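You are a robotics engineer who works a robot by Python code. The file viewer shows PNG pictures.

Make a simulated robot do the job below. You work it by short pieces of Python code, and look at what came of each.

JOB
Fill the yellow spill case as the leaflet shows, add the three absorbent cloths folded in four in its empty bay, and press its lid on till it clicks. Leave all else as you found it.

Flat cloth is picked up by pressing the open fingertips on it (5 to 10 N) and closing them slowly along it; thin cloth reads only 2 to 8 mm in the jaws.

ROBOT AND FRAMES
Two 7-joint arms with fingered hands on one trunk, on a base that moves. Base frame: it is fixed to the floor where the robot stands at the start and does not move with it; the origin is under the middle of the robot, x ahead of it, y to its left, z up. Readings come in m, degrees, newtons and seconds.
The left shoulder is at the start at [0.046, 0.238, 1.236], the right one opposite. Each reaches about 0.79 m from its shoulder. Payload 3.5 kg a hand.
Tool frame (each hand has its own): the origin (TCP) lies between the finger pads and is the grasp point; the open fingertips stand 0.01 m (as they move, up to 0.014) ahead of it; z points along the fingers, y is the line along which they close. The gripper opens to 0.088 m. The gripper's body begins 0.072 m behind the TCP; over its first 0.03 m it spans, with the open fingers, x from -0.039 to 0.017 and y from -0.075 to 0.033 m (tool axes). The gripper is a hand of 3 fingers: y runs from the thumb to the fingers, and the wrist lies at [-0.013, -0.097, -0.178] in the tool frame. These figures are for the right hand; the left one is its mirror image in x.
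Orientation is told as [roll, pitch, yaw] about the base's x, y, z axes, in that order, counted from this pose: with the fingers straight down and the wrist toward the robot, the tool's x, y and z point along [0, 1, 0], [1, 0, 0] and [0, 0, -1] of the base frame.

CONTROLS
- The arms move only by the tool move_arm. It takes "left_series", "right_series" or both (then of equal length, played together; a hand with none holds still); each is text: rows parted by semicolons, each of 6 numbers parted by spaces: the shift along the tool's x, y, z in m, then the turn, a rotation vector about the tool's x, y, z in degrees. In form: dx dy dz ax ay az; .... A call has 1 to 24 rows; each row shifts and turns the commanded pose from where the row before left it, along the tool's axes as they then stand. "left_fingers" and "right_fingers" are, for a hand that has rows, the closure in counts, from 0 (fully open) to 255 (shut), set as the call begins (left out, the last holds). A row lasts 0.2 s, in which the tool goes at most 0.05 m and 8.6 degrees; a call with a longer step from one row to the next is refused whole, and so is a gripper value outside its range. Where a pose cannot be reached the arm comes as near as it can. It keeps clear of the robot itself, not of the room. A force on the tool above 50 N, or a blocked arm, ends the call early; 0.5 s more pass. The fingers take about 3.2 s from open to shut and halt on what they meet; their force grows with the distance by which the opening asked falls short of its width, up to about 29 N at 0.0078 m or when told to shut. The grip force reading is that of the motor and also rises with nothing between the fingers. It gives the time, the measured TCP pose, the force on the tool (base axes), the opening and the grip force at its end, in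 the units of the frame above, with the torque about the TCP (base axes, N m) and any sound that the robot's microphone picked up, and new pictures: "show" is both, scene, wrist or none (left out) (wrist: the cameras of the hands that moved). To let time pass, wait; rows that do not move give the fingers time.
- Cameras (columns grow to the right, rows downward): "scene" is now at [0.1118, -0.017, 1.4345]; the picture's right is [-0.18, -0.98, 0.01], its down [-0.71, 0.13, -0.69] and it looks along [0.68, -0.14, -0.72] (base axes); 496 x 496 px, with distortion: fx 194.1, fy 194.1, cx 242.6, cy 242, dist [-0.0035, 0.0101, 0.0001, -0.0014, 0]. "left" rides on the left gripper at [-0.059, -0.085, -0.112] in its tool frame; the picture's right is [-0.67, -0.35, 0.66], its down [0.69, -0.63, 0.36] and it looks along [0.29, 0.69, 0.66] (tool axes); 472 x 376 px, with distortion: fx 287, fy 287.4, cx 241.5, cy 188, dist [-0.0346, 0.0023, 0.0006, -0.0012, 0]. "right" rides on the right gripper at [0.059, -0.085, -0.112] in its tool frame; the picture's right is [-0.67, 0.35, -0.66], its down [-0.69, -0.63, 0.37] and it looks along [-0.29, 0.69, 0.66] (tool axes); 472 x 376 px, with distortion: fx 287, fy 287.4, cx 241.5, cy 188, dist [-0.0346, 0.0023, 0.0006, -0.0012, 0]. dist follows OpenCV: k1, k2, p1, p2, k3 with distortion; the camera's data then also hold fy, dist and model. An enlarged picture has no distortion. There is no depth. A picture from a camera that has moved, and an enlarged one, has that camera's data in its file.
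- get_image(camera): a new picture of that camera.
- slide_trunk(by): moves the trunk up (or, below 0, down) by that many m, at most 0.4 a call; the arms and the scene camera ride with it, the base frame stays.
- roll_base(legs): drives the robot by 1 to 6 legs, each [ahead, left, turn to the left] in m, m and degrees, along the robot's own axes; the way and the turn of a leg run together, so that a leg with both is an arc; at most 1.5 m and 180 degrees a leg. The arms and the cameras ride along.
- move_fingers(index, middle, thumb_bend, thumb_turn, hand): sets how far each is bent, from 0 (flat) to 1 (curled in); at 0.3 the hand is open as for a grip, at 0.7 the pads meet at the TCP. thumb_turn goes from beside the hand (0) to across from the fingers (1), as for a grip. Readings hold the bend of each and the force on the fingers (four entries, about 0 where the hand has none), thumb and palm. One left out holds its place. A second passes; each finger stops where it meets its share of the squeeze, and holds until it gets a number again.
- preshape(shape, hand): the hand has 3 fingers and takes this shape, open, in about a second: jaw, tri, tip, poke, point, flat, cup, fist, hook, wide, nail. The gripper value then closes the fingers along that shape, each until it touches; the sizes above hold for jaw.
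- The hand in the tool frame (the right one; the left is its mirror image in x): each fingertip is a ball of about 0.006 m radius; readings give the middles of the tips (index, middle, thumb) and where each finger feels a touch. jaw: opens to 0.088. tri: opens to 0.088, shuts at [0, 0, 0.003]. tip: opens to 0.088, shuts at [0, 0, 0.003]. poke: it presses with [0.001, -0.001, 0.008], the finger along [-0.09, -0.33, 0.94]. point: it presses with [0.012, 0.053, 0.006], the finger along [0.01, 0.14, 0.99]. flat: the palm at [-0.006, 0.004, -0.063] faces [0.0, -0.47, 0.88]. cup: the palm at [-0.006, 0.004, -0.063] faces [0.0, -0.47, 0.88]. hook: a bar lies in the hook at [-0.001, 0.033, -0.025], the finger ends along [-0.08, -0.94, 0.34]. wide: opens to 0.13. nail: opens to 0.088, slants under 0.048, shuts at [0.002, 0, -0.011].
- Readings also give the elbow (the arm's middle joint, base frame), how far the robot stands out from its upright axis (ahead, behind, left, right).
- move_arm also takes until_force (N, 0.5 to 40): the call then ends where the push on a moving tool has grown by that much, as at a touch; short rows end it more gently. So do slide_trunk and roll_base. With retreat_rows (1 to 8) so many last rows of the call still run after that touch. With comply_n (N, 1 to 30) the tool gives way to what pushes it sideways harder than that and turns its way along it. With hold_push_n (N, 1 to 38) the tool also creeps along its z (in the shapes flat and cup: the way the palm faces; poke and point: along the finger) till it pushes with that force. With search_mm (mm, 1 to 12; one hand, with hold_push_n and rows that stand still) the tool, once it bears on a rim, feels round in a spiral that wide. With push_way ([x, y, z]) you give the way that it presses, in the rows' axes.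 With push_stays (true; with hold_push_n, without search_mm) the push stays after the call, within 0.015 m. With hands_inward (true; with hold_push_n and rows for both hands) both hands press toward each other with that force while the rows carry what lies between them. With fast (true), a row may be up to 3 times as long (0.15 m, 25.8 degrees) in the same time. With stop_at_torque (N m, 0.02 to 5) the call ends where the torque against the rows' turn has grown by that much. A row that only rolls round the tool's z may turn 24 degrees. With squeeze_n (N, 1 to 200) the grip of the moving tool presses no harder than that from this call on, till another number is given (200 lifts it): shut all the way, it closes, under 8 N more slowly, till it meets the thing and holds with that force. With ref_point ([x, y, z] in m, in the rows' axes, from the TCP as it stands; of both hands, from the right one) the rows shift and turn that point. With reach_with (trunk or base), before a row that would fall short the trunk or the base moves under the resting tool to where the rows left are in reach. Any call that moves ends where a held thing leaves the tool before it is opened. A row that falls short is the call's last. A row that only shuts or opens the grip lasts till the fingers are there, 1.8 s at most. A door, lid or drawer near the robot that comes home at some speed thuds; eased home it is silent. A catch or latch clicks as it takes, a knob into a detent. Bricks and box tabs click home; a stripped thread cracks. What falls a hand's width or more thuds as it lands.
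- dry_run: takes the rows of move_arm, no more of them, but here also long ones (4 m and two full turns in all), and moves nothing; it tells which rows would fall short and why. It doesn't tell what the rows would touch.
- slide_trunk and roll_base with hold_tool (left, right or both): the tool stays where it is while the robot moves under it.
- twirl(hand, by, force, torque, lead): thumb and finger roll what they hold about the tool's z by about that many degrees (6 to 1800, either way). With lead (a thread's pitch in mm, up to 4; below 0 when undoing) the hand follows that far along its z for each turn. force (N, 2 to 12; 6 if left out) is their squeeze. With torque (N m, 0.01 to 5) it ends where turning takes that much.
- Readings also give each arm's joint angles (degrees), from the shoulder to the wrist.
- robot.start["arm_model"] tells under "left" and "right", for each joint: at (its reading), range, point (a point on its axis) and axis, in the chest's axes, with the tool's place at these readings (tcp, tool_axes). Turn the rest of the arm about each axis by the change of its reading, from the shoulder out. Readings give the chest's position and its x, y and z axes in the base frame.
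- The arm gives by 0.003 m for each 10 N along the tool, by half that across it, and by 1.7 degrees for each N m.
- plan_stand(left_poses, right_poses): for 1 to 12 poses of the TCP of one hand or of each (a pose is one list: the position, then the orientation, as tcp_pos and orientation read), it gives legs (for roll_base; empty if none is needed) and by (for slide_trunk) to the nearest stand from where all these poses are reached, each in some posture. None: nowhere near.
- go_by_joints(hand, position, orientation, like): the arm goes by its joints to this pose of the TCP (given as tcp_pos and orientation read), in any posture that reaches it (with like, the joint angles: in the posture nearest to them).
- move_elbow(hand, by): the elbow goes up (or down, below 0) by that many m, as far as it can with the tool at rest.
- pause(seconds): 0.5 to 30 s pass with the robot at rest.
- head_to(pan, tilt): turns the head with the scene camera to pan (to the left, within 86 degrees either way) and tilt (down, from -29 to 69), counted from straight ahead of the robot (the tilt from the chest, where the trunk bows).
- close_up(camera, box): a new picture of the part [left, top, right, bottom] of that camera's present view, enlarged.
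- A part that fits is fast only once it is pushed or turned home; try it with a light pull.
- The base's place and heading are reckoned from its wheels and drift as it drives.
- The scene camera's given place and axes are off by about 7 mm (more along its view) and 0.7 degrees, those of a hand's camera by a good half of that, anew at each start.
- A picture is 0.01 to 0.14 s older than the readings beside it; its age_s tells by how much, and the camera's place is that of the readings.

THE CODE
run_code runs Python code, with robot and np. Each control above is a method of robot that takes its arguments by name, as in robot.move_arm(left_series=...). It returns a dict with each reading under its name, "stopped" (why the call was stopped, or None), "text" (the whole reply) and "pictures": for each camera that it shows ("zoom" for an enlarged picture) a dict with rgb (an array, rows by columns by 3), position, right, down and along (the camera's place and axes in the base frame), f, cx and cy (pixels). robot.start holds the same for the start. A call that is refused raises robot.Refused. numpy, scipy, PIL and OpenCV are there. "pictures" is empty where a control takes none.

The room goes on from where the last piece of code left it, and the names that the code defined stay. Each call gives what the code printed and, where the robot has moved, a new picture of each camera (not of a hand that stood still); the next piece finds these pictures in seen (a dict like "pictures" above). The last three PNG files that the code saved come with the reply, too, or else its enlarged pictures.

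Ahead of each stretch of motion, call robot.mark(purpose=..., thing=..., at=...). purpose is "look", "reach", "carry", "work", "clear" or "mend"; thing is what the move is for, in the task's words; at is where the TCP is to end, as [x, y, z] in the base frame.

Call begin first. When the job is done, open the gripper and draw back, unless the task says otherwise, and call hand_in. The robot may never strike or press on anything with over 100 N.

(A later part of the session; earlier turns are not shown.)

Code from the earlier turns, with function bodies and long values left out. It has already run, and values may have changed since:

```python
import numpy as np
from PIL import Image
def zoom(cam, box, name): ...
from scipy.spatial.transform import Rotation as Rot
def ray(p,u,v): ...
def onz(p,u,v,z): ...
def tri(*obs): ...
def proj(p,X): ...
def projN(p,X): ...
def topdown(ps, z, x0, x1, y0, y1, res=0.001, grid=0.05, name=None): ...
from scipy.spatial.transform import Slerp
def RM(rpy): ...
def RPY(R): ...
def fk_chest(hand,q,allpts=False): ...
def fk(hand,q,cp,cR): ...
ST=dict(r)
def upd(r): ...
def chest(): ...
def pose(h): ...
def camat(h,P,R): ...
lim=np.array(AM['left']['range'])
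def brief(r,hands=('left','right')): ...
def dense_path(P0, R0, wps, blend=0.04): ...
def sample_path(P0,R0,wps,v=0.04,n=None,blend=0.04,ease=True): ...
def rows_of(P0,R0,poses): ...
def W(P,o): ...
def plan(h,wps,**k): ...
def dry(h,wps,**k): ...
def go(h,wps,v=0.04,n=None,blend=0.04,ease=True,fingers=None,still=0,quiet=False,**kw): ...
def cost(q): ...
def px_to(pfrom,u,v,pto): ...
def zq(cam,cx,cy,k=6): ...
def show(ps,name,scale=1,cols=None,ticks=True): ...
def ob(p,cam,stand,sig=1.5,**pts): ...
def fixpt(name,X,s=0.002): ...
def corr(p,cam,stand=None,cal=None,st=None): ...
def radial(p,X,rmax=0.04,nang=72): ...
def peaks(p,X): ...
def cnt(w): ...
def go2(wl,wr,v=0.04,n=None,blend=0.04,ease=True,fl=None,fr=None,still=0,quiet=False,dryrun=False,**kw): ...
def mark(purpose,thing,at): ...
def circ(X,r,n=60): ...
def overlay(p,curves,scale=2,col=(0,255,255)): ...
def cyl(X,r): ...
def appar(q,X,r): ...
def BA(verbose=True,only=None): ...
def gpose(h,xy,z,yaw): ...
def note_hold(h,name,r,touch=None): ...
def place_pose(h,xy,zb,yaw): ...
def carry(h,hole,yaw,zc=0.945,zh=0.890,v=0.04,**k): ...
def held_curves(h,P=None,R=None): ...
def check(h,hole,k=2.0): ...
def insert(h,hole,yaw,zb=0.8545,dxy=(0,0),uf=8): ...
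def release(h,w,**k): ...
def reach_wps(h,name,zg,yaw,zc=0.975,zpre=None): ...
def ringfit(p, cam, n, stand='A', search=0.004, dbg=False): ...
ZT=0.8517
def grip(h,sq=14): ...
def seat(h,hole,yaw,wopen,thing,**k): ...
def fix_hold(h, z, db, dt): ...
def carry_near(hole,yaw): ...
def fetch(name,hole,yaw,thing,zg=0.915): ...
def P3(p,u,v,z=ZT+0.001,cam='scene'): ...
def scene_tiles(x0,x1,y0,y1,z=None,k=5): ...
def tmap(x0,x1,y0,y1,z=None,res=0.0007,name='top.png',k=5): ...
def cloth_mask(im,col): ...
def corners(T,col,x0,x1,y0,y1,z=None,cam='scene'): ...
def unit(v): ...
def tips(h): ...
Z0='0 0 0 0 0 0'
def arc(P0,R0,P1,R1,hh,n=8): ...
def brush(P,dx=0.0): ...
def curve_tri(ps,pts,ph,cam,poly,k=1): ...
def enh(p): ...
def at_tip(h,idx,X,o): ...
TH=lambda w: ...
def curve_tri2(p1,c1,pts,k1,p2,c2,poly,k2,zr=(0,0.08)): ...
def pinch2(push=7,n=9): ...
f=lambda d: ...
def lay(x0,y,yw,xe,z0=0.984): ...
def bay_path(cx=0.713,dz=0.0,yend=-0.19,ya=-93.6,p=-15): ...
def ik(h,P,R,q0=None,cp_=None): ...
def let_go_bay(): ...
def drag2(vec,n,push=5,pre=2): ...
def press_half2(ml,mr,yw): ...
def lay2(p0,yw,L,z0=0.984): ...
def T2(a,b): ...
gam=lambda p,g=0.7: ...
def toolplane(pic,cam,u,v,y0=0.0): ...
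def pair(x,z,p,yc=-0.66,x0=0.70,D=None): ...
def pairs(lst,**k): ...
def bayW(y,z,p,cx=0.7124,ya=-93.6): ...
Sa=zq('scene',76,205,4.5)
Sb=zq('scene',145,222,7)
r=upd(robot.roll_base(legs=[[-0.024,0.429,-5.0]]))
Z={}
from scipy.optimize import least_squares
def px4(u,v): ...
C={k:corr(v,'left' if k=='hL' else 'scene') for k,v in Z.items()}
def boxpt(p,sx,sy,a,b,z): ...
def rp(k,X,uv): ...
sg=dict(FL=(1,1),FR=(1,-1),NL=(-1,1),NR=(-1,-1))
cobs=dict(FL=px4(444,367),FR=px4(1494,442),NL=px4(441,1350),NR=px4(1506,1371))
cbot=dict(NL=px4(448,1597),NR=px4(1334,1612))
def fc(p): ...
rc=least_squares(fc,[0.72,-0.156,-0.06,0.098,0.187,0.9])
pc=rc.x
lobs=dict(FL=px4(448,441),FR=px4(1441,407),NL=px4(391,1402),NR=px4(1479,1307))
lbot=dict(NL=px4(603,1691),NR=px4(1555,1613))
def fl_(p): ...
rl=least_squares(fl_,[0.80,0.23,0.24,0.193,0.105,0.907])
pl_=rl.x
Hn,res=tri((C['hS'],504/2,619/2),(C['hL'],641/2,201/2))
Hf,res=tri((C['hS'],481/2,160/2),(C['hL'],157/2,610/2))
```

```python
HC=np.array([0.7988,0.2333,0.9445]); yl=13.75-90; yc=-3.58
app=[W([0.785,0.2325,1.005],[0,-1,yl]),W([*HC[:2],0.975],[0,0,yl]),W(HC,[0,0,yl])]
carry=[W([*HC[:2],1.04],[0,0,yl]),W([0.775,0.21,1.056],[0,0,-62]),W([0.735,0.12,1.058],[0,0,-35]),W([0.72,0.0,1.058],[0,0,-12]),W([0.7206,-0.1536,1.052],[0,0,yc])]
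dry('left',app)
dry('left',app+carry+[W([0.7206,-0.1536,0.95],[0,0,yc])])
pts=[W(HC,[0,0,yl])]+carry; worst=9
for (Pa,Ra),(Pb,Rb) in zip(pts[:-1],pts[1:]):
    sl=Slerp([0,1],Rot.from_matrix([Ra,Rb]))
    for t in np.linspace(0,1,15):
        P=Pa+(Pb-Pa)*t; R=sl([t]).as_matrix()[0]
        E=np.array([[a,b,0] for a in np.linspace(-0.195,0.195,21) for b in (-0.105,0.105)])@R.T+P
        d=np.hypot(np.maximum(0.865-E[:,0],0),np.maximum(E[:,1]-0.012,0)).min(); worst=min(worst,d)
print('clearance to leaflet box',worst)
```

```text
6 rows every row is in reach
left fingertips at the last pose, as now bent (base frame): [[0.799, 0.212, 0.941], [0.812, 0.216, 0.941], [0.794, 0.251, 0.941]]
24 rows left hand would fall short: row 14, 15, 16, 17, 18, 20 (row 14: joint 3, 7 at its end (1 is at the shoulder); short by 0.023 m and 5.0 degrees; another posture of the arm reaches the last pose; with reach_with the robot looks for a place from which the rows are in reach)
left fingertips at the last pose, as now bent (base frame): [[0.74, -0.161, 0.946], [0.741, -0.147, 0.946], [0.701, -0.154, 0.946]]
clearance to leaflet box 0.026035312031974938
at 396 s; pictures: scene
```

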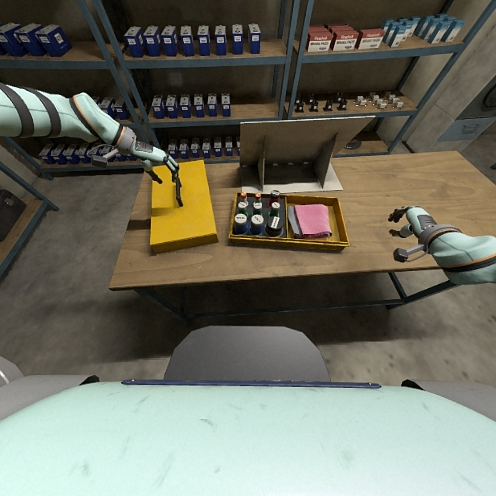

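```python
cp,cR=chest(); rng=np.random.default_rng(0)
def postures(h,P,R,n=60):
    out=[]
    for i in range(n):
        q0=lim[:,0]+(lim[:,1]-lim[:,0])*rng.uniform(0.1,0.9,7)
        q,e=ik(h,P,R,q0)
        if e<0.05:
            _,_,pts=fk(h,q,cp,cR); out.append(np.r_[q,pts[3],np.minimum(q-lim[:,0],lim[:,1]-q).min()])
    out=np.array(out); out=out[out[:,-1]>4]; out=out[np.lexsort((out[:,9],out[:,5]>0))]; return out
np.set_printoptions(linewidth=200,suppress=True)
for nm,(P,R) in [('grasp',app[-1]),('mid',carry[2]),('end',W([0.7206,-0.1536,0.98],[0,0,yc]))]:
    o=postures('left',P,R); print(nm); 
    for x in o[::max(1,len(o)//14)]: print('  ',x[:7].round(0),x[7:10].round(2),round(x[10]))
```

```text
grasp
   [  69.   20.   26.   23.   66. -108.  -54.] [0.51 0.27 1.15] 21
   [  69.   21.   19.   22.   72. -107.  -54.] [0.51 0.28 1.15] 20
   [  71.   17.   42.   23.   50. -110.  -56.] [0.51 0.26 1.15] 21
   [  68.   25.   -3.   22.   92. -102.  -53.] [0.51 0.29 1.15] 20
   [  68.   25.   -0.   22.   89. -103.  -53.] [0.51 0.29 1.15] 20
   [  68.   27.  -13.   22.  100. -100.  -53.] [0.51 0.29 1.16] 20
   [  77.   14.   79.   23.   14. -109.  -64.] [0.52 0.25 1.17] 21
   [ 71.  33. -45.  23. 129. -91. -56.] [0.51 0.3  1.17] 21
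   [ 73.  34. -59.  23. 140. -88. -58.] [0.51 0.31 1.17] 21
   [  85.   34. -122.   23. -159.  -79.  -72.] [0.51 0.3  1.2 ] 5
   [  68.   27.  -13.   22. -140.  100.   65.] [0.51 0.29 1.16] 20
   [  69.   28.  -18.   23. -135.   99.   66.] [0.51 0.29 1.16] 21
   [ 75.  14.  69.  23. 133. 110.  47.] [0.51 0.25 1.16] 21
   [  70.   31.  -36.   22. -116.   94.   69.] [0.51 0.3  1.16] 20
   [ 78.  13.  86.  23. 117. 109.  44.] [0.52 0.25 1.17] 21
   [ 74.  35. -65.  23. -85.  86.  70.] [0.51 0.31 1.18] 21
   [ 76.  35. -74.  23. -75.  85.  70.] [0.51 0.31 1.18] 21
   [ 85.  16. 128.  23.  80. 100.  43.] [0.52 0.25 1.19] 19
   [  82.   35. -105.   23.  -43.   80.   66.] [0.51 0.3  1.2 ] 21
   [  86.   33. -129.   23.  -18.   79.   61.] [0.52 0.29 1.21] 18
   [  87.   32. -142.   23.   -5.   80.   58.] [0.52 0.29 1.21] 5
mid
   [  50.   12.   -1.   93.   74. -125.   33.] [0.46 0.25 1.05] 35
   [  50.   17.   -5.   93.   76. -121.   35.] [0.46 0.27 1.05] 40
   [  55.  -13.   27.   94.   50. -136.   14.] [0.45 0.13 1.06] 10
   [  54.   33.  -23.   94.   83. -103.   39.] [0.46 0.34 1.1 ] 50
   [  54.   33.  -23.   94.   84. -103.   39.] [0.46 0.34 1.1 ] 50
   [  55.   36.  -26.   94.   85. -100.   39.] [0.46 0.35 1.11] 50
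   [ 58.  41. -33.  94.  86. -93.  40.] [0.47 0.37 1.13] 50
   [ 58.  42. -34.  94.  87. -92.  40.] [0.47 0.37 1.13] 50
   [ 65.  49. -47.  94.  90. -81.  40.] [0.47 0.39 1.17] 50
   [ 66.  51. -49.  94.  90. -78.  40.] [0.47 0.39 1.18] 50
   [ 69.  52. -53.  95.  91. -75.  40.] [0.47 0.39 1.2 ] 49
   [ 70.  53. -56.  95.  91. -73.  40.] [0.47 0.39 1.2 ] 49
   [ 80.  58. -71.  95.  94. -61.  40.] [0.47 0.4  1.25] 49
   [ 84.  58. -77.  95.  95. -57.  39.] [0.47 0.4  1.26] 49
   [ 92.  59. -88.  95.  97. -50.  39.] [0.47 0.39 1.29] 49
   [ 100.   59. -100.   95.  100.  -42.   37.] [0.47 0.38 1.32] 47
   [ 100.   59. -100.   95.  100.  -41.   37.] [0.47 0.38 1.32] 47
   [ 103.   58. -104.   95.  101.  -39.   36.] [0.47 0.37 1.33] 43
   [ 51.  -0.  12.  94. 146. 133. 108.] [0.45 0.19 1.04] 18
   [  58.   42.  -33.   94. -149.   93.  165.] [0.47 0.37 1.13] 7
   [  97.   59.  -96.   95. -105.   44. -166.] [0.47 0.38 1.31] 6
   [  98.   59.  -97.   95. -104.   44. -165.] [0.47 0.38 1.32] 7
   [ 103.   58. -104.   95.  -99.   39. -164.] [0.47 0.37 1.33] 8
   [ 108.   57. -111.   95.  -94.   34. -163.] [0.47 0.36 1.35] 9
   [ 120.   51. -131.   95.  -72.   19. -167.] [0.47 0.32 1.4 ] 5
end
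   [  63.  -18.  -24.   57.   23. -100.   74.] [0.44 0.07 1.09] 5
   [  63.  -18.  -24.   57.   23. -100.   75.] [0.44 0.07 1.09] 5
   [  64.  -15.  -30.   57.   29. -100.   78.] [0.45 0.08 1.09] 8
   [  68.  -10.  -39.   58.   39. -100.   85.] [0.47 0.1  1.11] 13
   [ 79.  -1. -61.  58.  59. -94.  96.] [0.5  0.12 1.15] 22
   [ 86.   2. -74.  58.  69. -87. 100.] [0.51 0.13 1.19] 25
   [ 86.   2. -74.  58.  70. -87. 100.] [0.51 0.13 1.19] 25
   [ 89.   3. -79.  59.  73. -84. 101.] [0.51 0.12 1.2 ] 26
   [ 91.   3. -82.  59.  75. -82. 102.] [0.51 0.12 1.21] 26
   [ 92.   4. -83.  59.  76. -81. 102.] [0.51 0.12 1.21] 27
   [ 98.   4. -94.  59.  84. -73. 104.] [0.51 0.11 1.24] 27
   [ 107.    2. -109.   58.   94.  -62.  104.] [0.5  0.1  1.28] 25
   [ 115.   -2. -124.   58.  107.  -50.  101.] [0.48 0.07 1.3 ] 21
   [ 119.   -5. -131.   58.  114.  -45.   99.] [0.47 0.06 1.31] 16
   [  95.    4.  -88.   59. -144.   78. -121.] [0.51 0.12 1.23] 20
   [ 106.    2. -107.   58. -121.   63. -110.] [0.5  0.1  1.27] 25
   [ 109.    1. -111.   58. -116.   60. -108.] [0.5  0.09 1.28] 24
   [ 111.    0. -116.   58. -110.   56. -107.] [0.49 0.08 1.29] 23
   [ 112.    0. -116.   58. -110.   56. -107.] [0.49 0.08 1.29] 23
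   [ 114.   -1. -120.   58. -105.   53. -106.] [0.49 0.08 1.3 ] 22
   [ 123.   -9. -139.   58.  -75.   38. -106.] [0.46 0.04 1.32] 8
at 396 s; pictures: none, as the robot has not moved
```

```python
def clearance(pts):
    worst=9
    for (Pa,Ra),(Pb,Rb) in zip(pts[:-1],pts[1:]):
        sl=Slerp([0,1],Rot.from_matrix([Ra,Rb]))
        for t in np.linspace(0,1,15):
            P=Pa+(Pb-Pa)*t; R=sl([t]).as_matrix()[0]
            E=np.array([[a,b,0] for a in np.linspace(-0.195,0.195,21) for b in (-0.105,0.105)])@R.T+P
            worst=min(worst,np.hypot(np.maximum(0.865-E[:,0],0),np.maximum(E[:,1]-0.012,0)).min())
    return worst
def dq(h,wps,**k):
    rows=plan(h,wps,n=24,**k); return robot.dry_run(**{h+'_series':'; '.join(rows)})['text'].split('\n')[0]
end=[W([0.7206,-0.1536,1.052],[0,0,yc]),W([0.7206,-0.1536,0.98],[0,0,yc])]
for z in (1.056,1.09):
  for mids in ([(0.77,0.21,-62),(0.72,0.12,-35),(0.71,0.0,-12)],[(0.76,0.21,-70),(0.67,0.12,-52),(0.65,0.0,-35),(0.68,-0.1,-15)],[(0.78,0.23,-50),(0.76,0.2,-20),(0.73,0.08,-5)],[(0.74,0.21,-72),(0.64,0.1,-66),(0.62,-0.02,-52),(0.65,-0.12,-28)]):
    c=[W([*HC[:2],1.04],[0,0,yl])]+[W([x,y,z],[0,0,a]) for x,y,a in mids]+end
    print(z,mids,round(clearance(c),3),dq('left',app[-1:]+c)[:150])
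q0=np.array(ST['left_joint angles'])
for pre in (W([0.785,0.2325,1.03],[0,-1,yl]),):
  for like in ([73,40,-55,45,135,-85,-45],[90,45,-90,45,160,-70,-60]):
    q1,e=ik('left',*pre,np.array(like,float)); print(q1.round(0),e)
    for t in np.linspace(0,1,9):
        P,R,pts=fk('left',q0+(q1-q0)*t,cp,cR); print('   ',P.round(3))
```

```text
1.056 [(0.77, 0.21, -62), (0.72, 0.12, -35), (0.71, 0.0, -12)] 0.028 left hand would fall short: row 15, 16, 17, 18, 19, 20, 21, 22 (row 15: joint 5, 7 at its end (1 is at the shoulder); short by 0.03 m and 6.0 degrees;
1.056 [(0.76, 0.21, -70), (0.67, 0.12, -52), (0.65, 0.0, -35), (0.68, -0.1, -15)] 0.029 left hand would fall short: row 17 (row 17: the arm would meet the robot's body; short by 0.006 m and 1.0 degrees; another posture of the arm reaches 
1.056 [(0.78, 0.23, -50), (0.76, 0.2, -20), (0.73, 0.08, -5)] 0.029 left hand would fall short: row 14, 15, 16, 17, 18, 19, 20, 21, 22 (row 14: joint 5, 7 at its end (1 is at the shoulder); short by 0.013 m and 2.0 deg
1.056 [(0.74, 0.21, -72), (0.64, 0.1, -66), (0.62, -0.02, -52), (0.65, -0.12, -28)] 0.024 left hand would fall short: row 17 (row 17: the arm would meet the robot's body; short by 0.025 m and 6.0 degrees; another posture of the arm reaches 
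1.09 [(0.77, 0.21, -62), (0.72, 0.12, -35), (0.71, 0.0, -12)] 0.028 left hand would fall short: row 15, 16, 17, 18, 19, 20, 21, 22 (row 15: joint 5, 7 at its end (1 is at the shoulder); short by 0.027 m and 5.0 degrees
1.09 [(0.76, 0.21, -70), (0.67, 0.12, -52), (0.65, 0.0, -35), (0.68, -0.1, -15)] 0.029 left hand would fall short: row 17 (row 17: joint 3 at its end (1 is at the shoulder); short by 0.028 m and 5.0 degrees; another posture of the arm re
1.09 [(0.78, 0.23, -50), (0.76, 0.2, -20), (0.73, 0.08, -5)] 0.029 left hand would fall short: row 14, 15, 16, 17, 18, 19, 20, 21, 22, 24 (row 14: joint 5, 7 at its end (1 is at the shoulder); short by 0.01 m and 2.0 
1.09 [(0.74, 0.21, -72), (0.64, 0.1, -66), (0.62, -0.02, -52), (0.65, -0.12, -28)] 0.024 left hand would fall short: row 17, 18, 19, 20, 21, 22, 23, 24 (row 17: the arm would meet the robot's body; short by 0.017 m and 4.0 degrees; another
[ 73.  47. -55.  47. 139. -91. -41.] 0.00012460148590021027
    [0.73  0.225 1.043]
    [0.814 0.187 1.085]
    [0.883 0.191 1.128]
    [0.926 0.226 1.148]
    [0.937 0.268 1.133]
    [0.919 0.292 1.095]
    [0.879 0.289 1.054]
    [0.831 0.263 1.03 ]
    [0.785 0.232 1.03 ]
[ 86.  50. -89.  47. 164. -78. -54.] 0.00026974636681553315
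    [0.73  0.225 1.043]
    [0.809 0.201 1.079]
    [0.875 0.217 1.114]
    [0.916 0.259 1.126]
    [0.924 0.303 1.11 ]
    [0.904 0.325 1.074]
    [0.866 0.316 1.039]
    [0.823 0.28  1.021]
    [0.785 0.232 1.03 ]
at 396 s; pictures: scene
```

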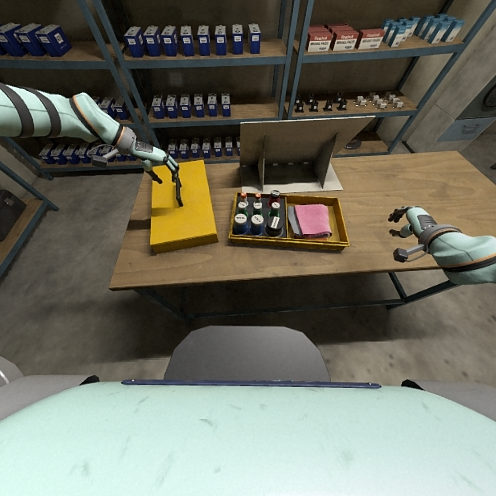

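```python
pre=W([0.794,0.2335,1.01],[0,0,yl])
q1,e=ik('left',*pre,np.array([72,38,-48,40,130,-88,-48.])); print(q1.round(0),e)
print('min z',min(fk('left',q0+(q1-q0)*t,cp,cR)[0][2] for t in np.linspace(0,1,30)))
mark('reach','lid',HC)
try:
    r=upd(robot.go_by_joints(hand='left',position=[float(x) for x in pre[0]],orientation=[0,0,float(yl)],like=[float(x) for x in q1])); brief(r,('left',))
except robot.Refused as ex_: print('refused',ex_)
carry=[W([*HC[:2],1.04],[0,0,yl]),W([0.775,0.21,1.056],[0,0,-62]),W([0.73,0.12,1.058],[0,0,-35]),W([0.715,0.0,1.058],[0,0,-12]),W([0.7206,-0.1536,1.05],[0,0,yc])]
print(dq('left',[W(HC,[0,0,yl])]+carry+[W([0.7206,-0.1536,0.95],[0,0,yc])]))
```

```text
[ 72.  41. -49.  39. 133. -94. -44.] 0.00014877388489402304
min z 1.0099994470623372
t=399.0 stop=None
 left P=[0.7941, 0.2339, 1.0096] O=[-0.1, -0.2, -76.2] F=[-0.4, 0.3, 0.0] T=[0.07, -0.01, -0.04] open=0.0267 grip=0.1 ff=[0.0, 0.0, 0.0, 0.0, 0.0, 0.0] q=[71.6, 42.3, -47.7, 40.9, 132.9, -94.0, -42.8]
 base=[0.1809, -0.0164, 0.5] chest=[0.1701, -0.0189, 1.2302]
every row is in reach
at 399 s; pictures: scene, left
```

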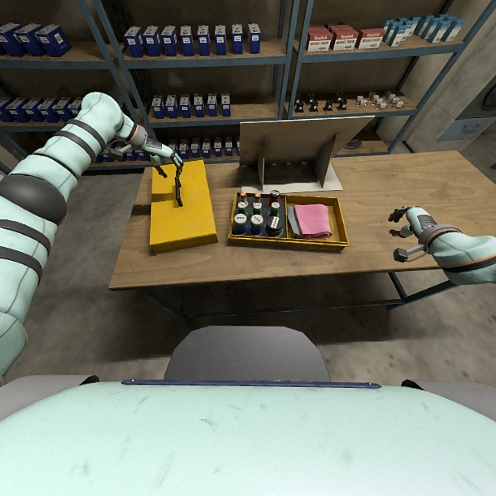

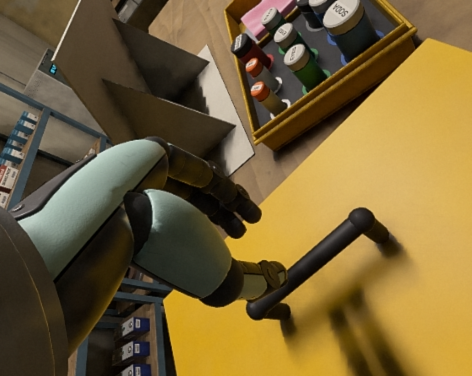

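```python
r=go('left',[W([*HC[:2],0.975],[0,0,yl]),W(HC,[0,0,yl])],n=6,blend=0.01,fingers=cnt(0.036),still=2)
F0=np.array(r['left_mean force'])
r=upd(robot.move_arm(left_series=';'.join([Z0]*5),left_fingers=255,squeeze_n=200)); brief(r,('left',)); print(tips('left'))
show([gam(zq('left',270,240,2.2),0.6),gam(zq('scene',178,193,12),0.6)],'pinch.png',scale=2)
```

```text
t=401.2 stop=None
 left P=[0.7986, 0.233, 0.9446] O=[-0.2, 0.4, -76.2] F=[-0.1, 1.1, 0.2] T=[-0.13, 0.07, -0.08] open=0.0354 grip=0.0 ff=[0.1, 0.1, 0.0, 0.0, 0.0, 0.1] q=[70.1, 34.5, -46.7, 27.3, 129.2, -90.6, -53.9]
 base=[0.1809, -0.0164, 0.5] chest=[0.1702, -0.0192, 1.2302]
 extra={'left_mean force': [-0.93, 1.19, 0.32], 'right_mean force': [-2.58, -0.63, -0.32], "left joints allow a turn about the tool's z of": [0.0, -170.0]}
t=404.2 stop=None
 left P=[0.7994, 0.233, 0.9447] O=[-0.2, 0.4, -76.2] F=[-0.6, 0.5, 0.1] T=[-0.02, 0.11, 0.0] open=0.0067 grip=29.4 ff=[16.0, 7.7, 0.1, 0.1, 23.4, 0.1] q=[70.2, 34.5, -46.7, 27.2, 129.2, -90.7, -53.9]
 base=[0.1809, -0.0164, 0.5] chest=[0.1709, -0.0188, 1.2302]
 extra={'left_mean force': [-0.28, 1.03, 0.34], 'left_touch': [[-0.005, 0.0067, -0.0006], [0.0072, 0.0061, 0.0003], [0.0, -0.0051, -0.0014]], 'right_mean force': [-2.68, -0.73, -0.34], "left joints allow a turn about the tool's z of": [0.0, -170.0]}
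[[0.7966 0.2238 0.9416]
 [0.8082 0.2257 0.9412]
 [0.7978 0.2395 0.9434]]
at 404 s; pictures: scene, left, pinch.png
```

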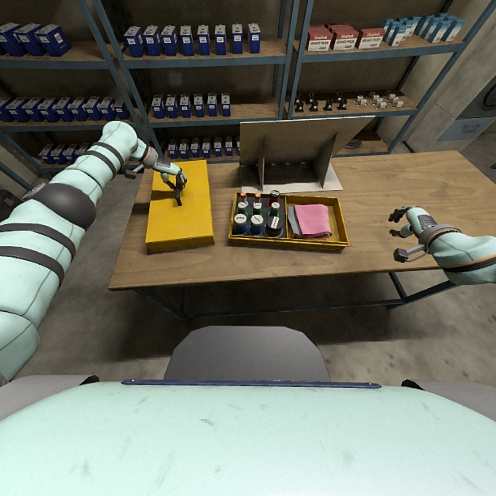

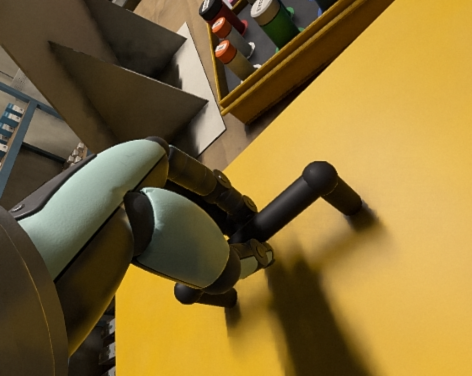

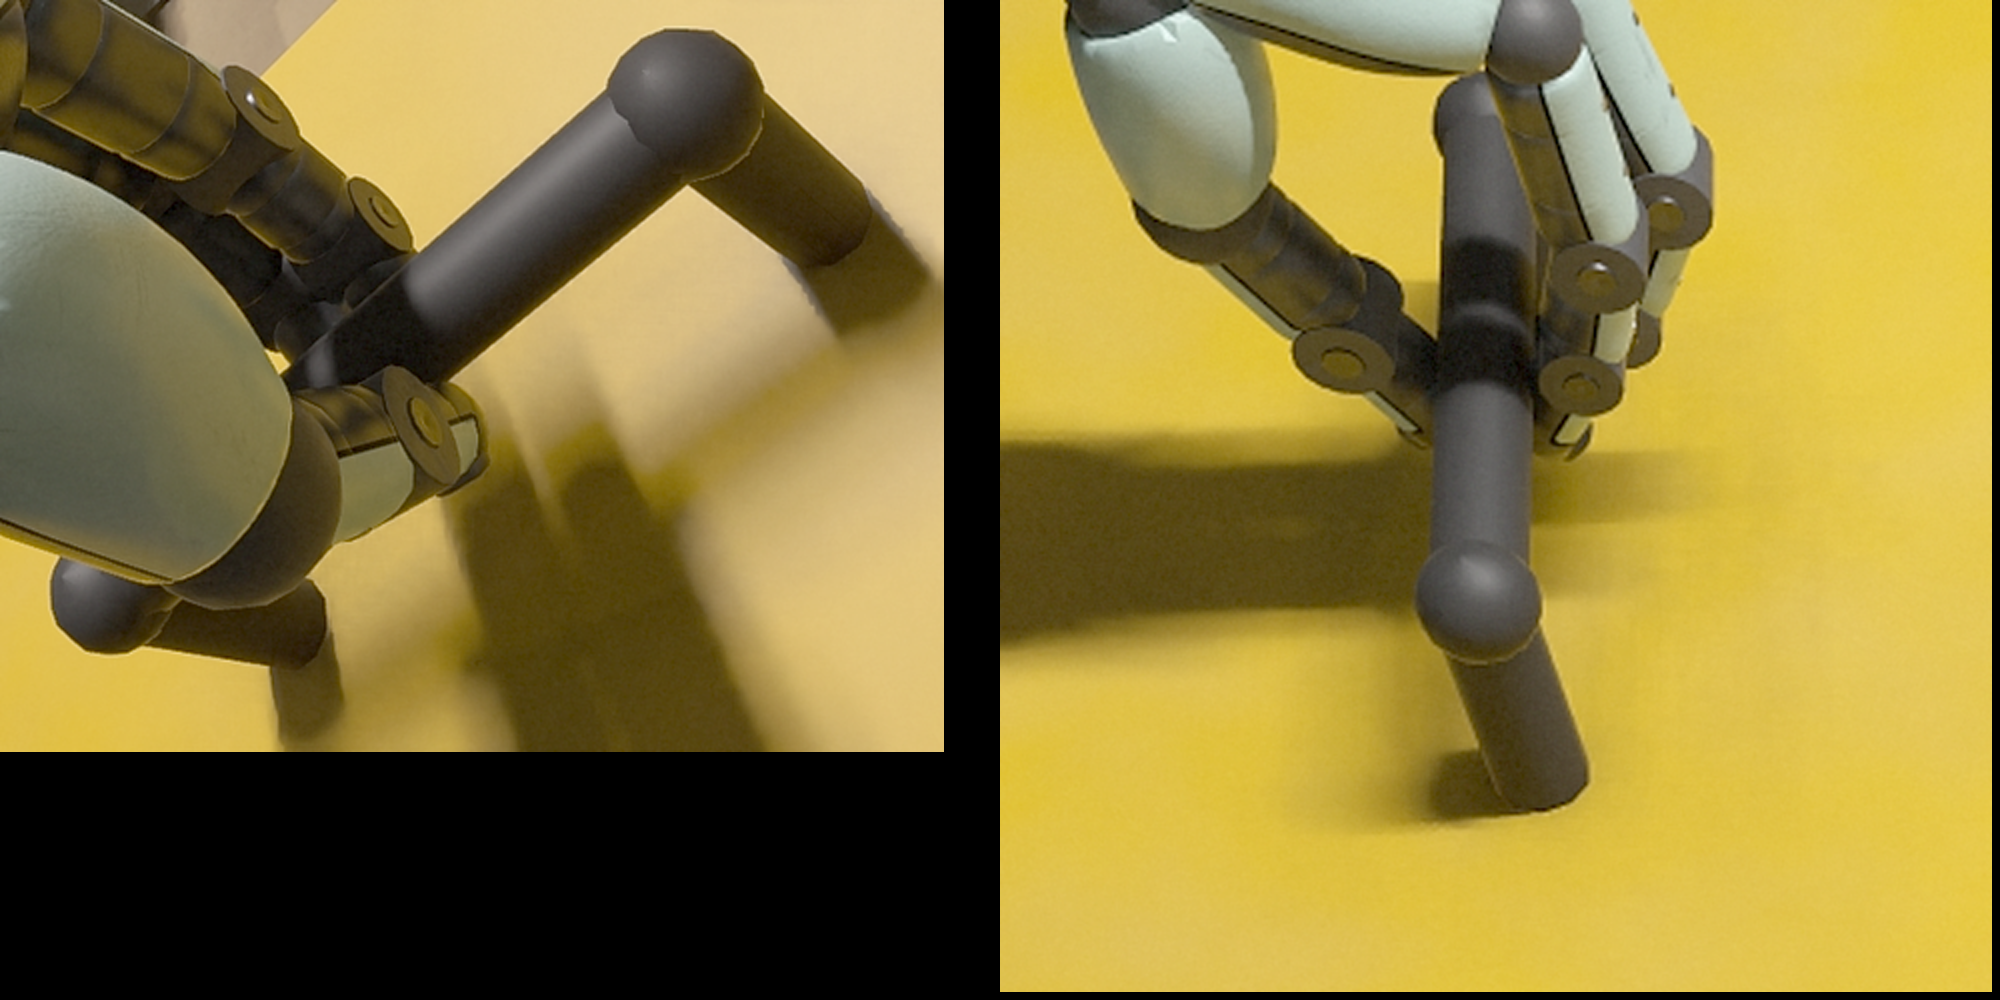

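```python
mark('carry','lid',[0.7206,-0.1536,0.985])
r=go('left',[W([*HC[:2],1.045],[0,0,yl])],v=0.02,still=2); print(tips('left'))
show([gam(zq('scene',175,190,3.5),0.8)],'pinch.png',scale=2)
```

```text
t=407.1 stop=None
 left P=[0.7972, 0.2332, 1.0449] O=[0.1, -0.1, -76.2] F=[-0.5, 0.8, -3.4] T=[-0.08, 0.13, 0.01] open=0.0064 grip=29.0 ff=[16.3, 8.2, 0.1, 0.1, 23.2, 0.0] q=[74.0, 42.9, -44.8, 41.6, 132.5, -98.5, -38.2]
 base=[0.1809, -0.0164, 0.5] chest=[0.1708, -0.0187, 1.2302]
 extra={'left_mean force': [-1.91, 0.76, -3.73], 'left_touch': [[-0.0067, 0.0069, -0.0013], [0.0065, 0.0039, -0.0002], [-0.003, -0.0056, -0.0017]], 'right_mean force': [-2.8, -0.83, -0.4], "left joints allow a turn about the tool's z of": [10.0, -180.0]}
[[0.7944 0.224  1.0418]
 [0.8056 0.2283 1.0432]
 [0.7923 0.2401 1.0435]]
at 407 s; pictures: scene, left, pinch.png
```

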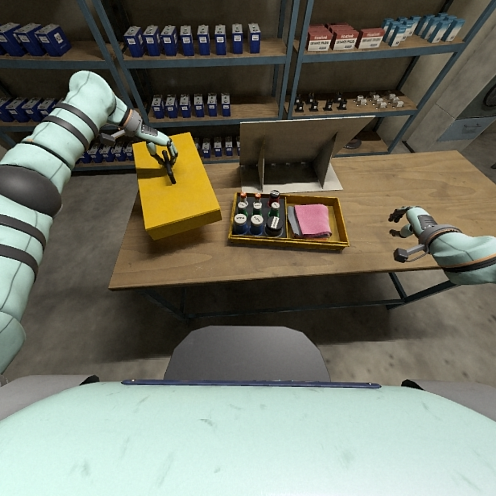

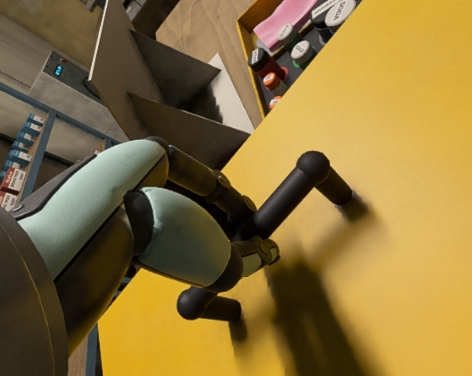

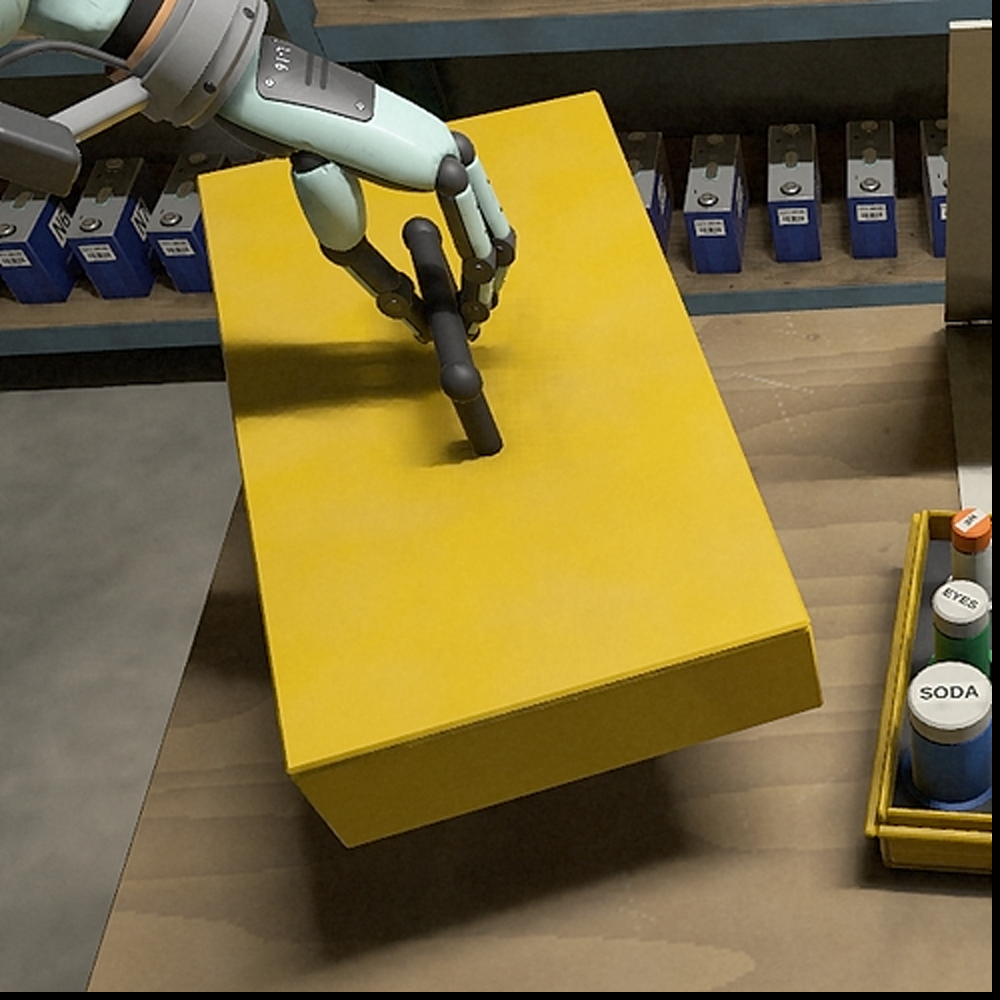

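```python
LA,LB,LH=0.1937,0.1035,0.0595
def lidpts(p):
    R=Rot.from_euler('xyz',p[3:6],degrees=True).as_matrix()
    loc={k:[sx*LA,sy*LB,0] for k,(sx,sy) in sg.items()}
    loc.update({'b'+k:[sx*(LA+0.0012),sy*(LB+0.0012),-LH] for k,(sx,sy) in sg.items()}); loc['hn']=[-0.05,0,0.0348]; loc['hf']=[0.05,0,0.0348]
    return {k:p[:3]+R@np.array(v) for k,v in loc.items()}
def lidfit(obs,p0):
    def f(p):
        X=lidpts(p); o=[]
        for pic,k,uv in obs:
            u,v=projN(pic,X[k][None]); d=np.linalg.norm(X[k]-pic['position'])/pic['f']*1000; o+=[(u[0]-uv[0])*d,(v[0]-uv[1])*d]
        return np.array(o)
    s=least_squares(f,p0,x_scale=[1e-3]*3+[0.3]*3); print('lid',s.x[:3].round(4),s.x[3:].round(2),'res mm',s.fun.round(1)); return s.x
S7=zq('scene',175,190,3.5); s7=corr(S7,'scene'); L7=zq('left',270,240,2.0); l7=corr(L7,'left')
show([gam(S7,0.8),gam(L7,0.6)],'pinch.png',scale=2)
h=lambda u,v:(u/2-0.25,v/2-0.25)
obs=[(s7,k,h(*uv)) for k,uv in dict(FL=(198,175),FR=(596,91),NL=(289,767),NR=(807,621),bNL=(349,849),bNR=(822,706),hn=(461,381),hf=(422,236)).items()]
p=lidfit(obs,np.array([0.8,0.23,1.01,0,0,24]))
```

```text
lid [0.7966 0.2327 1.0163] [-0.44 -2.66 21.73] res mm [ 0.1 -0.4 -0.6 -0.5 -0.5  0.2 -0.2 -0.9 -0.8 -0.3  0.8  0.   0.6  0.6  0.6  1.2]
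at 407 s; pictures: pinch.png
```

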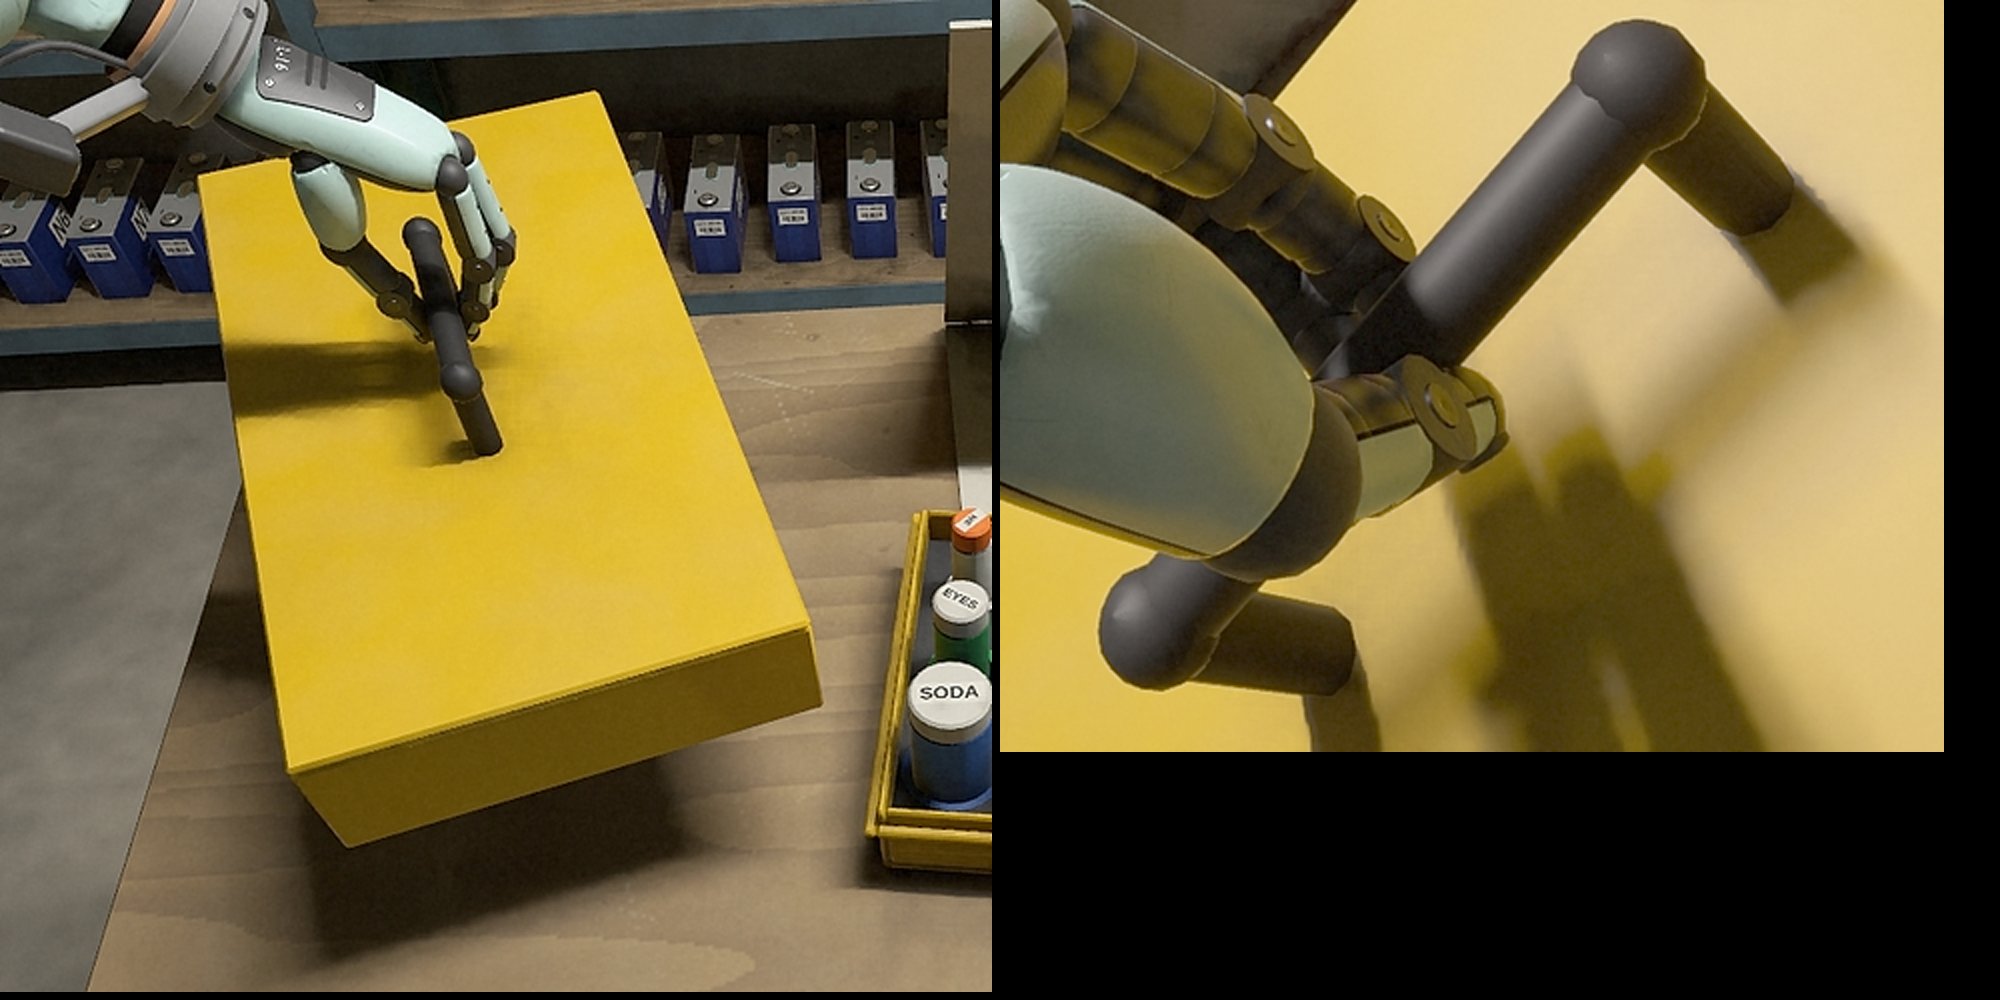

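```python
def setgrip(p):
    global Tl_R,Tl_P
    P,R=pose('left'); Rl_=Rot.from_euler('xyz',p[3:6],degrees=True).as_matrix(); Tl_R=Rl_.T@R; Tl_P=Rl_.T@(P-p[:3])
def forlid(c,yaw,roll=0,pitch=0):
    Rl_=Rot.from_euler('xyz',[roll,pitch,yaw],degrees=True).as_matrix(); return (np.array(c)+Rl_@Tl_P,Rl_@Tl_R)
def lidnow():
    P,R=pose('left'); Rl_=R@Tl_R.T; return np.r_[P-Rl_@Tl_P,Rot.from_matrix(Rl_).as_euler('xyz',degrees=True)]
setgrip(p); YC=90+np.degrees(pc[2]); CC=pc[:2].copy()
carry=[forlid([0.775,0.21,1.028],32),forlid([0.73,0.12,1.03],56),forlid([0.715,0.0,1.03],79),forlid([*CC,1.018],YC)]
print(dq('left',carry+[forlid([*CC,0.93],YC)]), carry[-1][0], RPY(carry[-1][1]))
r=go('left',carry,v=0.03,blend=0.05,still=2); print(tips('left'))
S7=zq('scene',297,210,3); s7=corr(S7,'scene'); pn=lidnow(); print(pn)
Image.fromarray(overlay(s7,[np.array(list(lidpts(pn).values()))],scale=3)).save('pinch.png')
```

```text
every row is in reach [ 0.7207 -0.1515  1.0466] [ -2.595   -0.0337 -11.5005]
t=412.4 stop=None
 left P=[0.7201, -0.1509, 1.0466] O=[-2.5, 0.0, -11.9] F=[-1.5, 1.2, -2.9] T=[-0.25, 0.09, -0.16] open=0.0062 grip=28.9 ff=[14.9, 7.7, 0.1, 0.0, 21.9, 0.0] q=[91.5, 11.2, -71.8, 68.9, 77.6, -85.1, 93.5]
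 base=[0.1809, -0.0164, 0.5] chest=[0.1703, -0.0208, 1.2313]
 extra={'left_mean force': [-1.01, 1.92, -2.88], 'left_touch': [[-0.0052, 0.0052, -0.0021], [0.0105, 0.0061, 0.0002], [0.0007, -0.0048, -0.0026]], 'right_mean force': [-2.24, -0.77, -0.45], "left joints allow a turn about the tool's z of": [80.0, -40.0]}
[[ 0.7268 -0.1574  1.0442]
 [ 0.7295 -0.1426  1.0446]
 [ 0.7139 -0.1485  1.0456]]
[ 0.72   -0.1529  1.018   0.0203 -0.0988 86.0167]
at 412 s; pictures: scene, left, pinch.png
```

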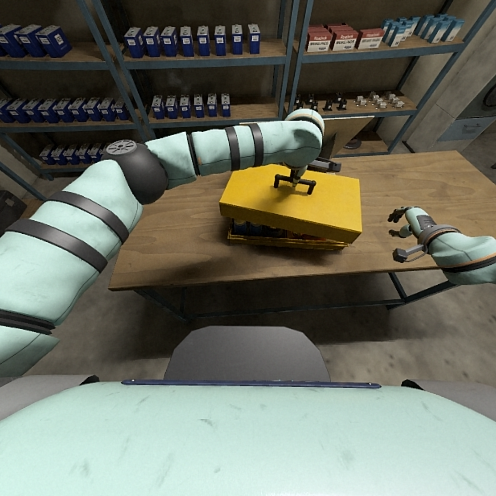

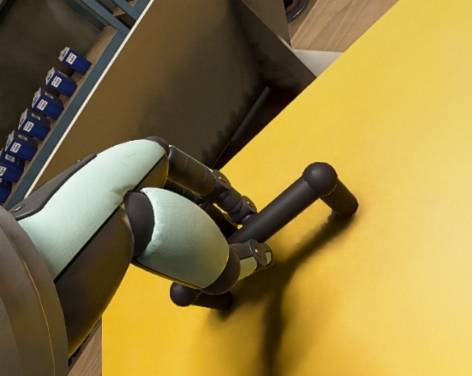

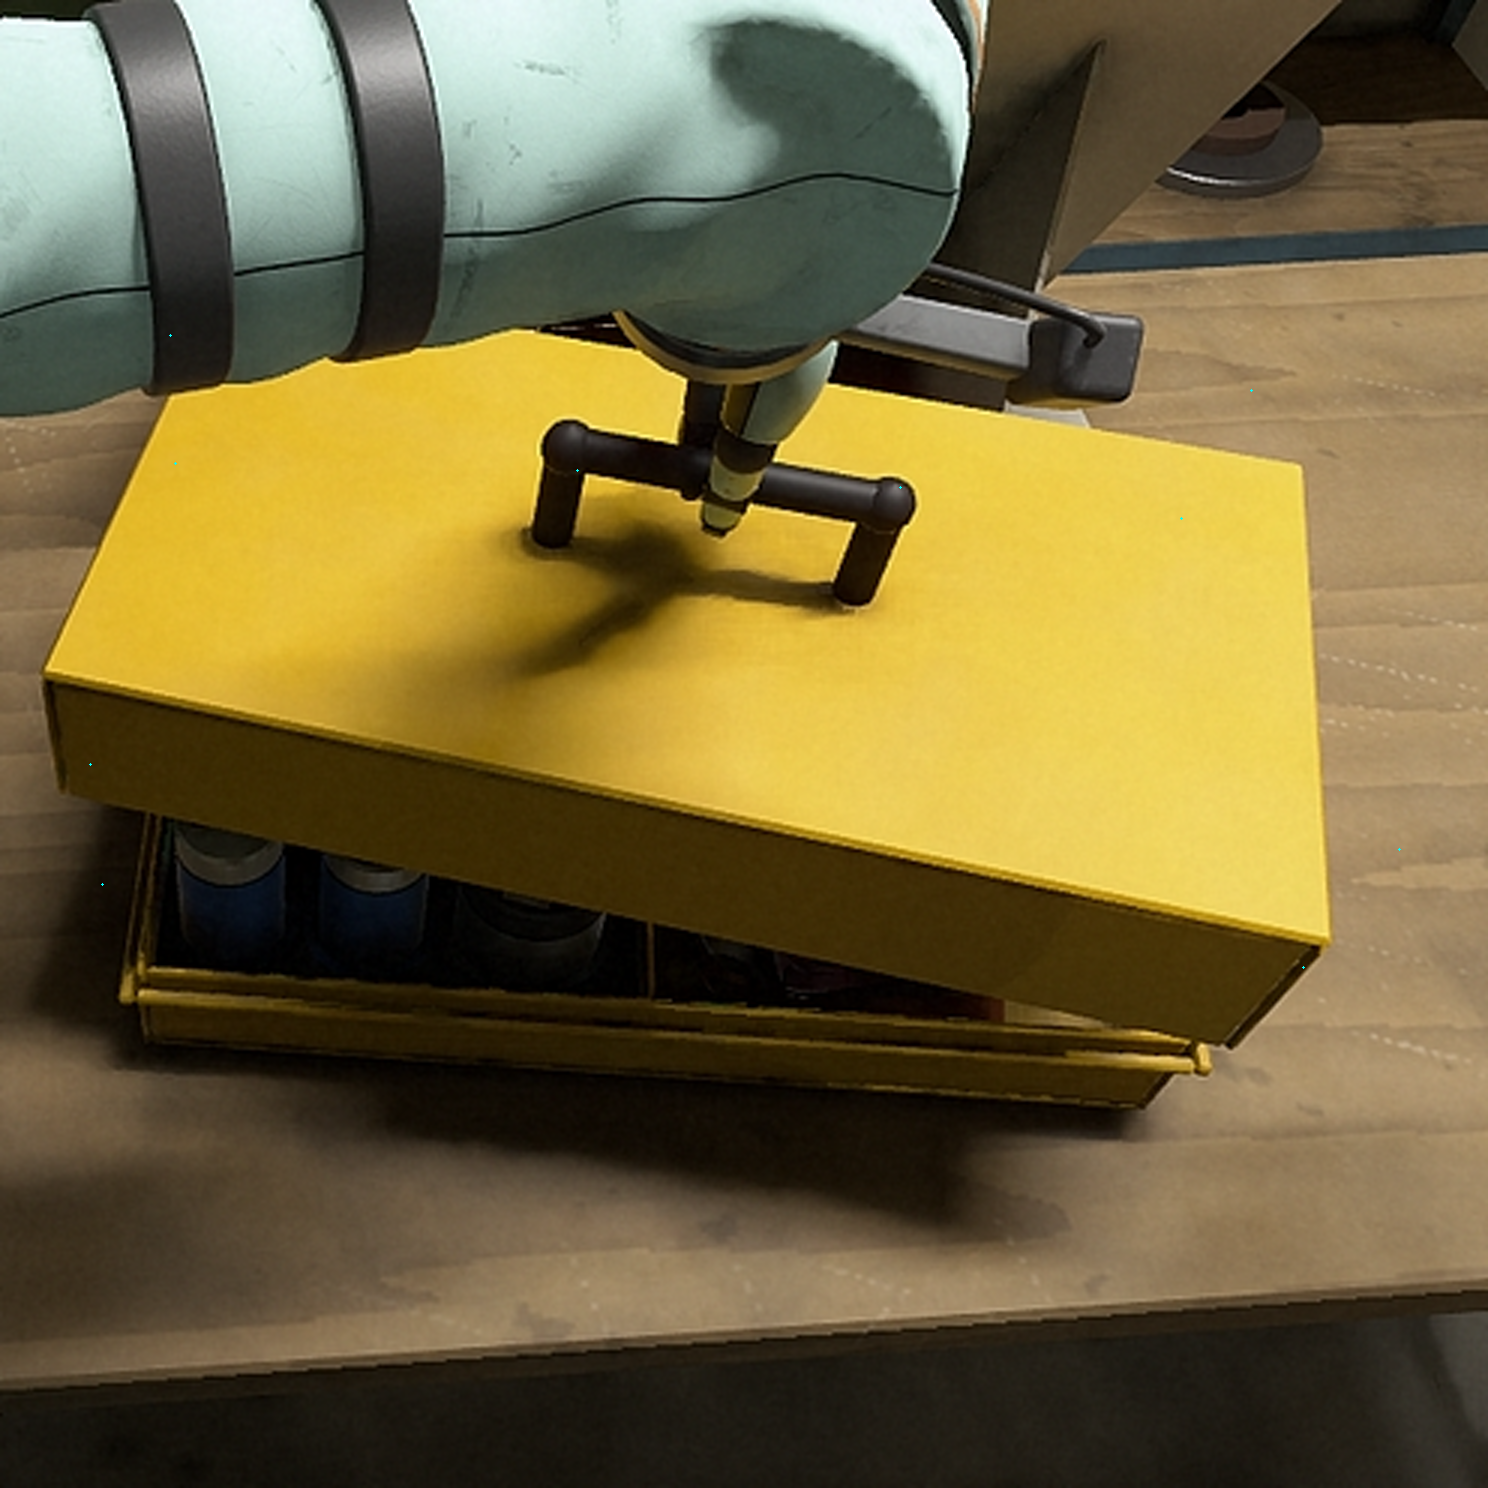

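```python
def edgefit(p0,pics,iters=3,w=(14,6,3),verbose=True):
    p=np.array(p0,float)
    edges=[('FL','NL'),('NL','NR'),('NR','FR'),('FR','FL'),('bFL','bNL')]
    return p
h3=lambda u,v:((u+0.5)/3-0.5,(v+0.5)/3-0.5)
obs=[(s7,k,h3(*uv)) for k,uv in dict(FL=(47,669),NL=(1327,936),NR=(1299,466),bFL=(61,793),bNL=(1235,1048),hn=(889,503),hf=(568,446)).items()]
p=lidfit(obs,pn)
S8=zq('scene',297,210,3); s8=corr(S8,'scene')
Image.fromarray(overlay(s8,[np.array(list(lidpts(p).values()))],scale=3)).save('pinch.png')
print(np.abs(S8['rgb'].astype(int)-S7['rgb']).mean())
```

```text
lid [ 0.722  -0.1494  1.0167] [ 0.2  -0.89 75.99] res mm [ 0.1 -0.5  0.8 -0.4  0.1 -0.7 -0.5 -0.7 -0.3 -0.1 -0.7  1.4  0.4  1. ]
1.4735965682448837
at 412 s; pictures: pinch.png
```

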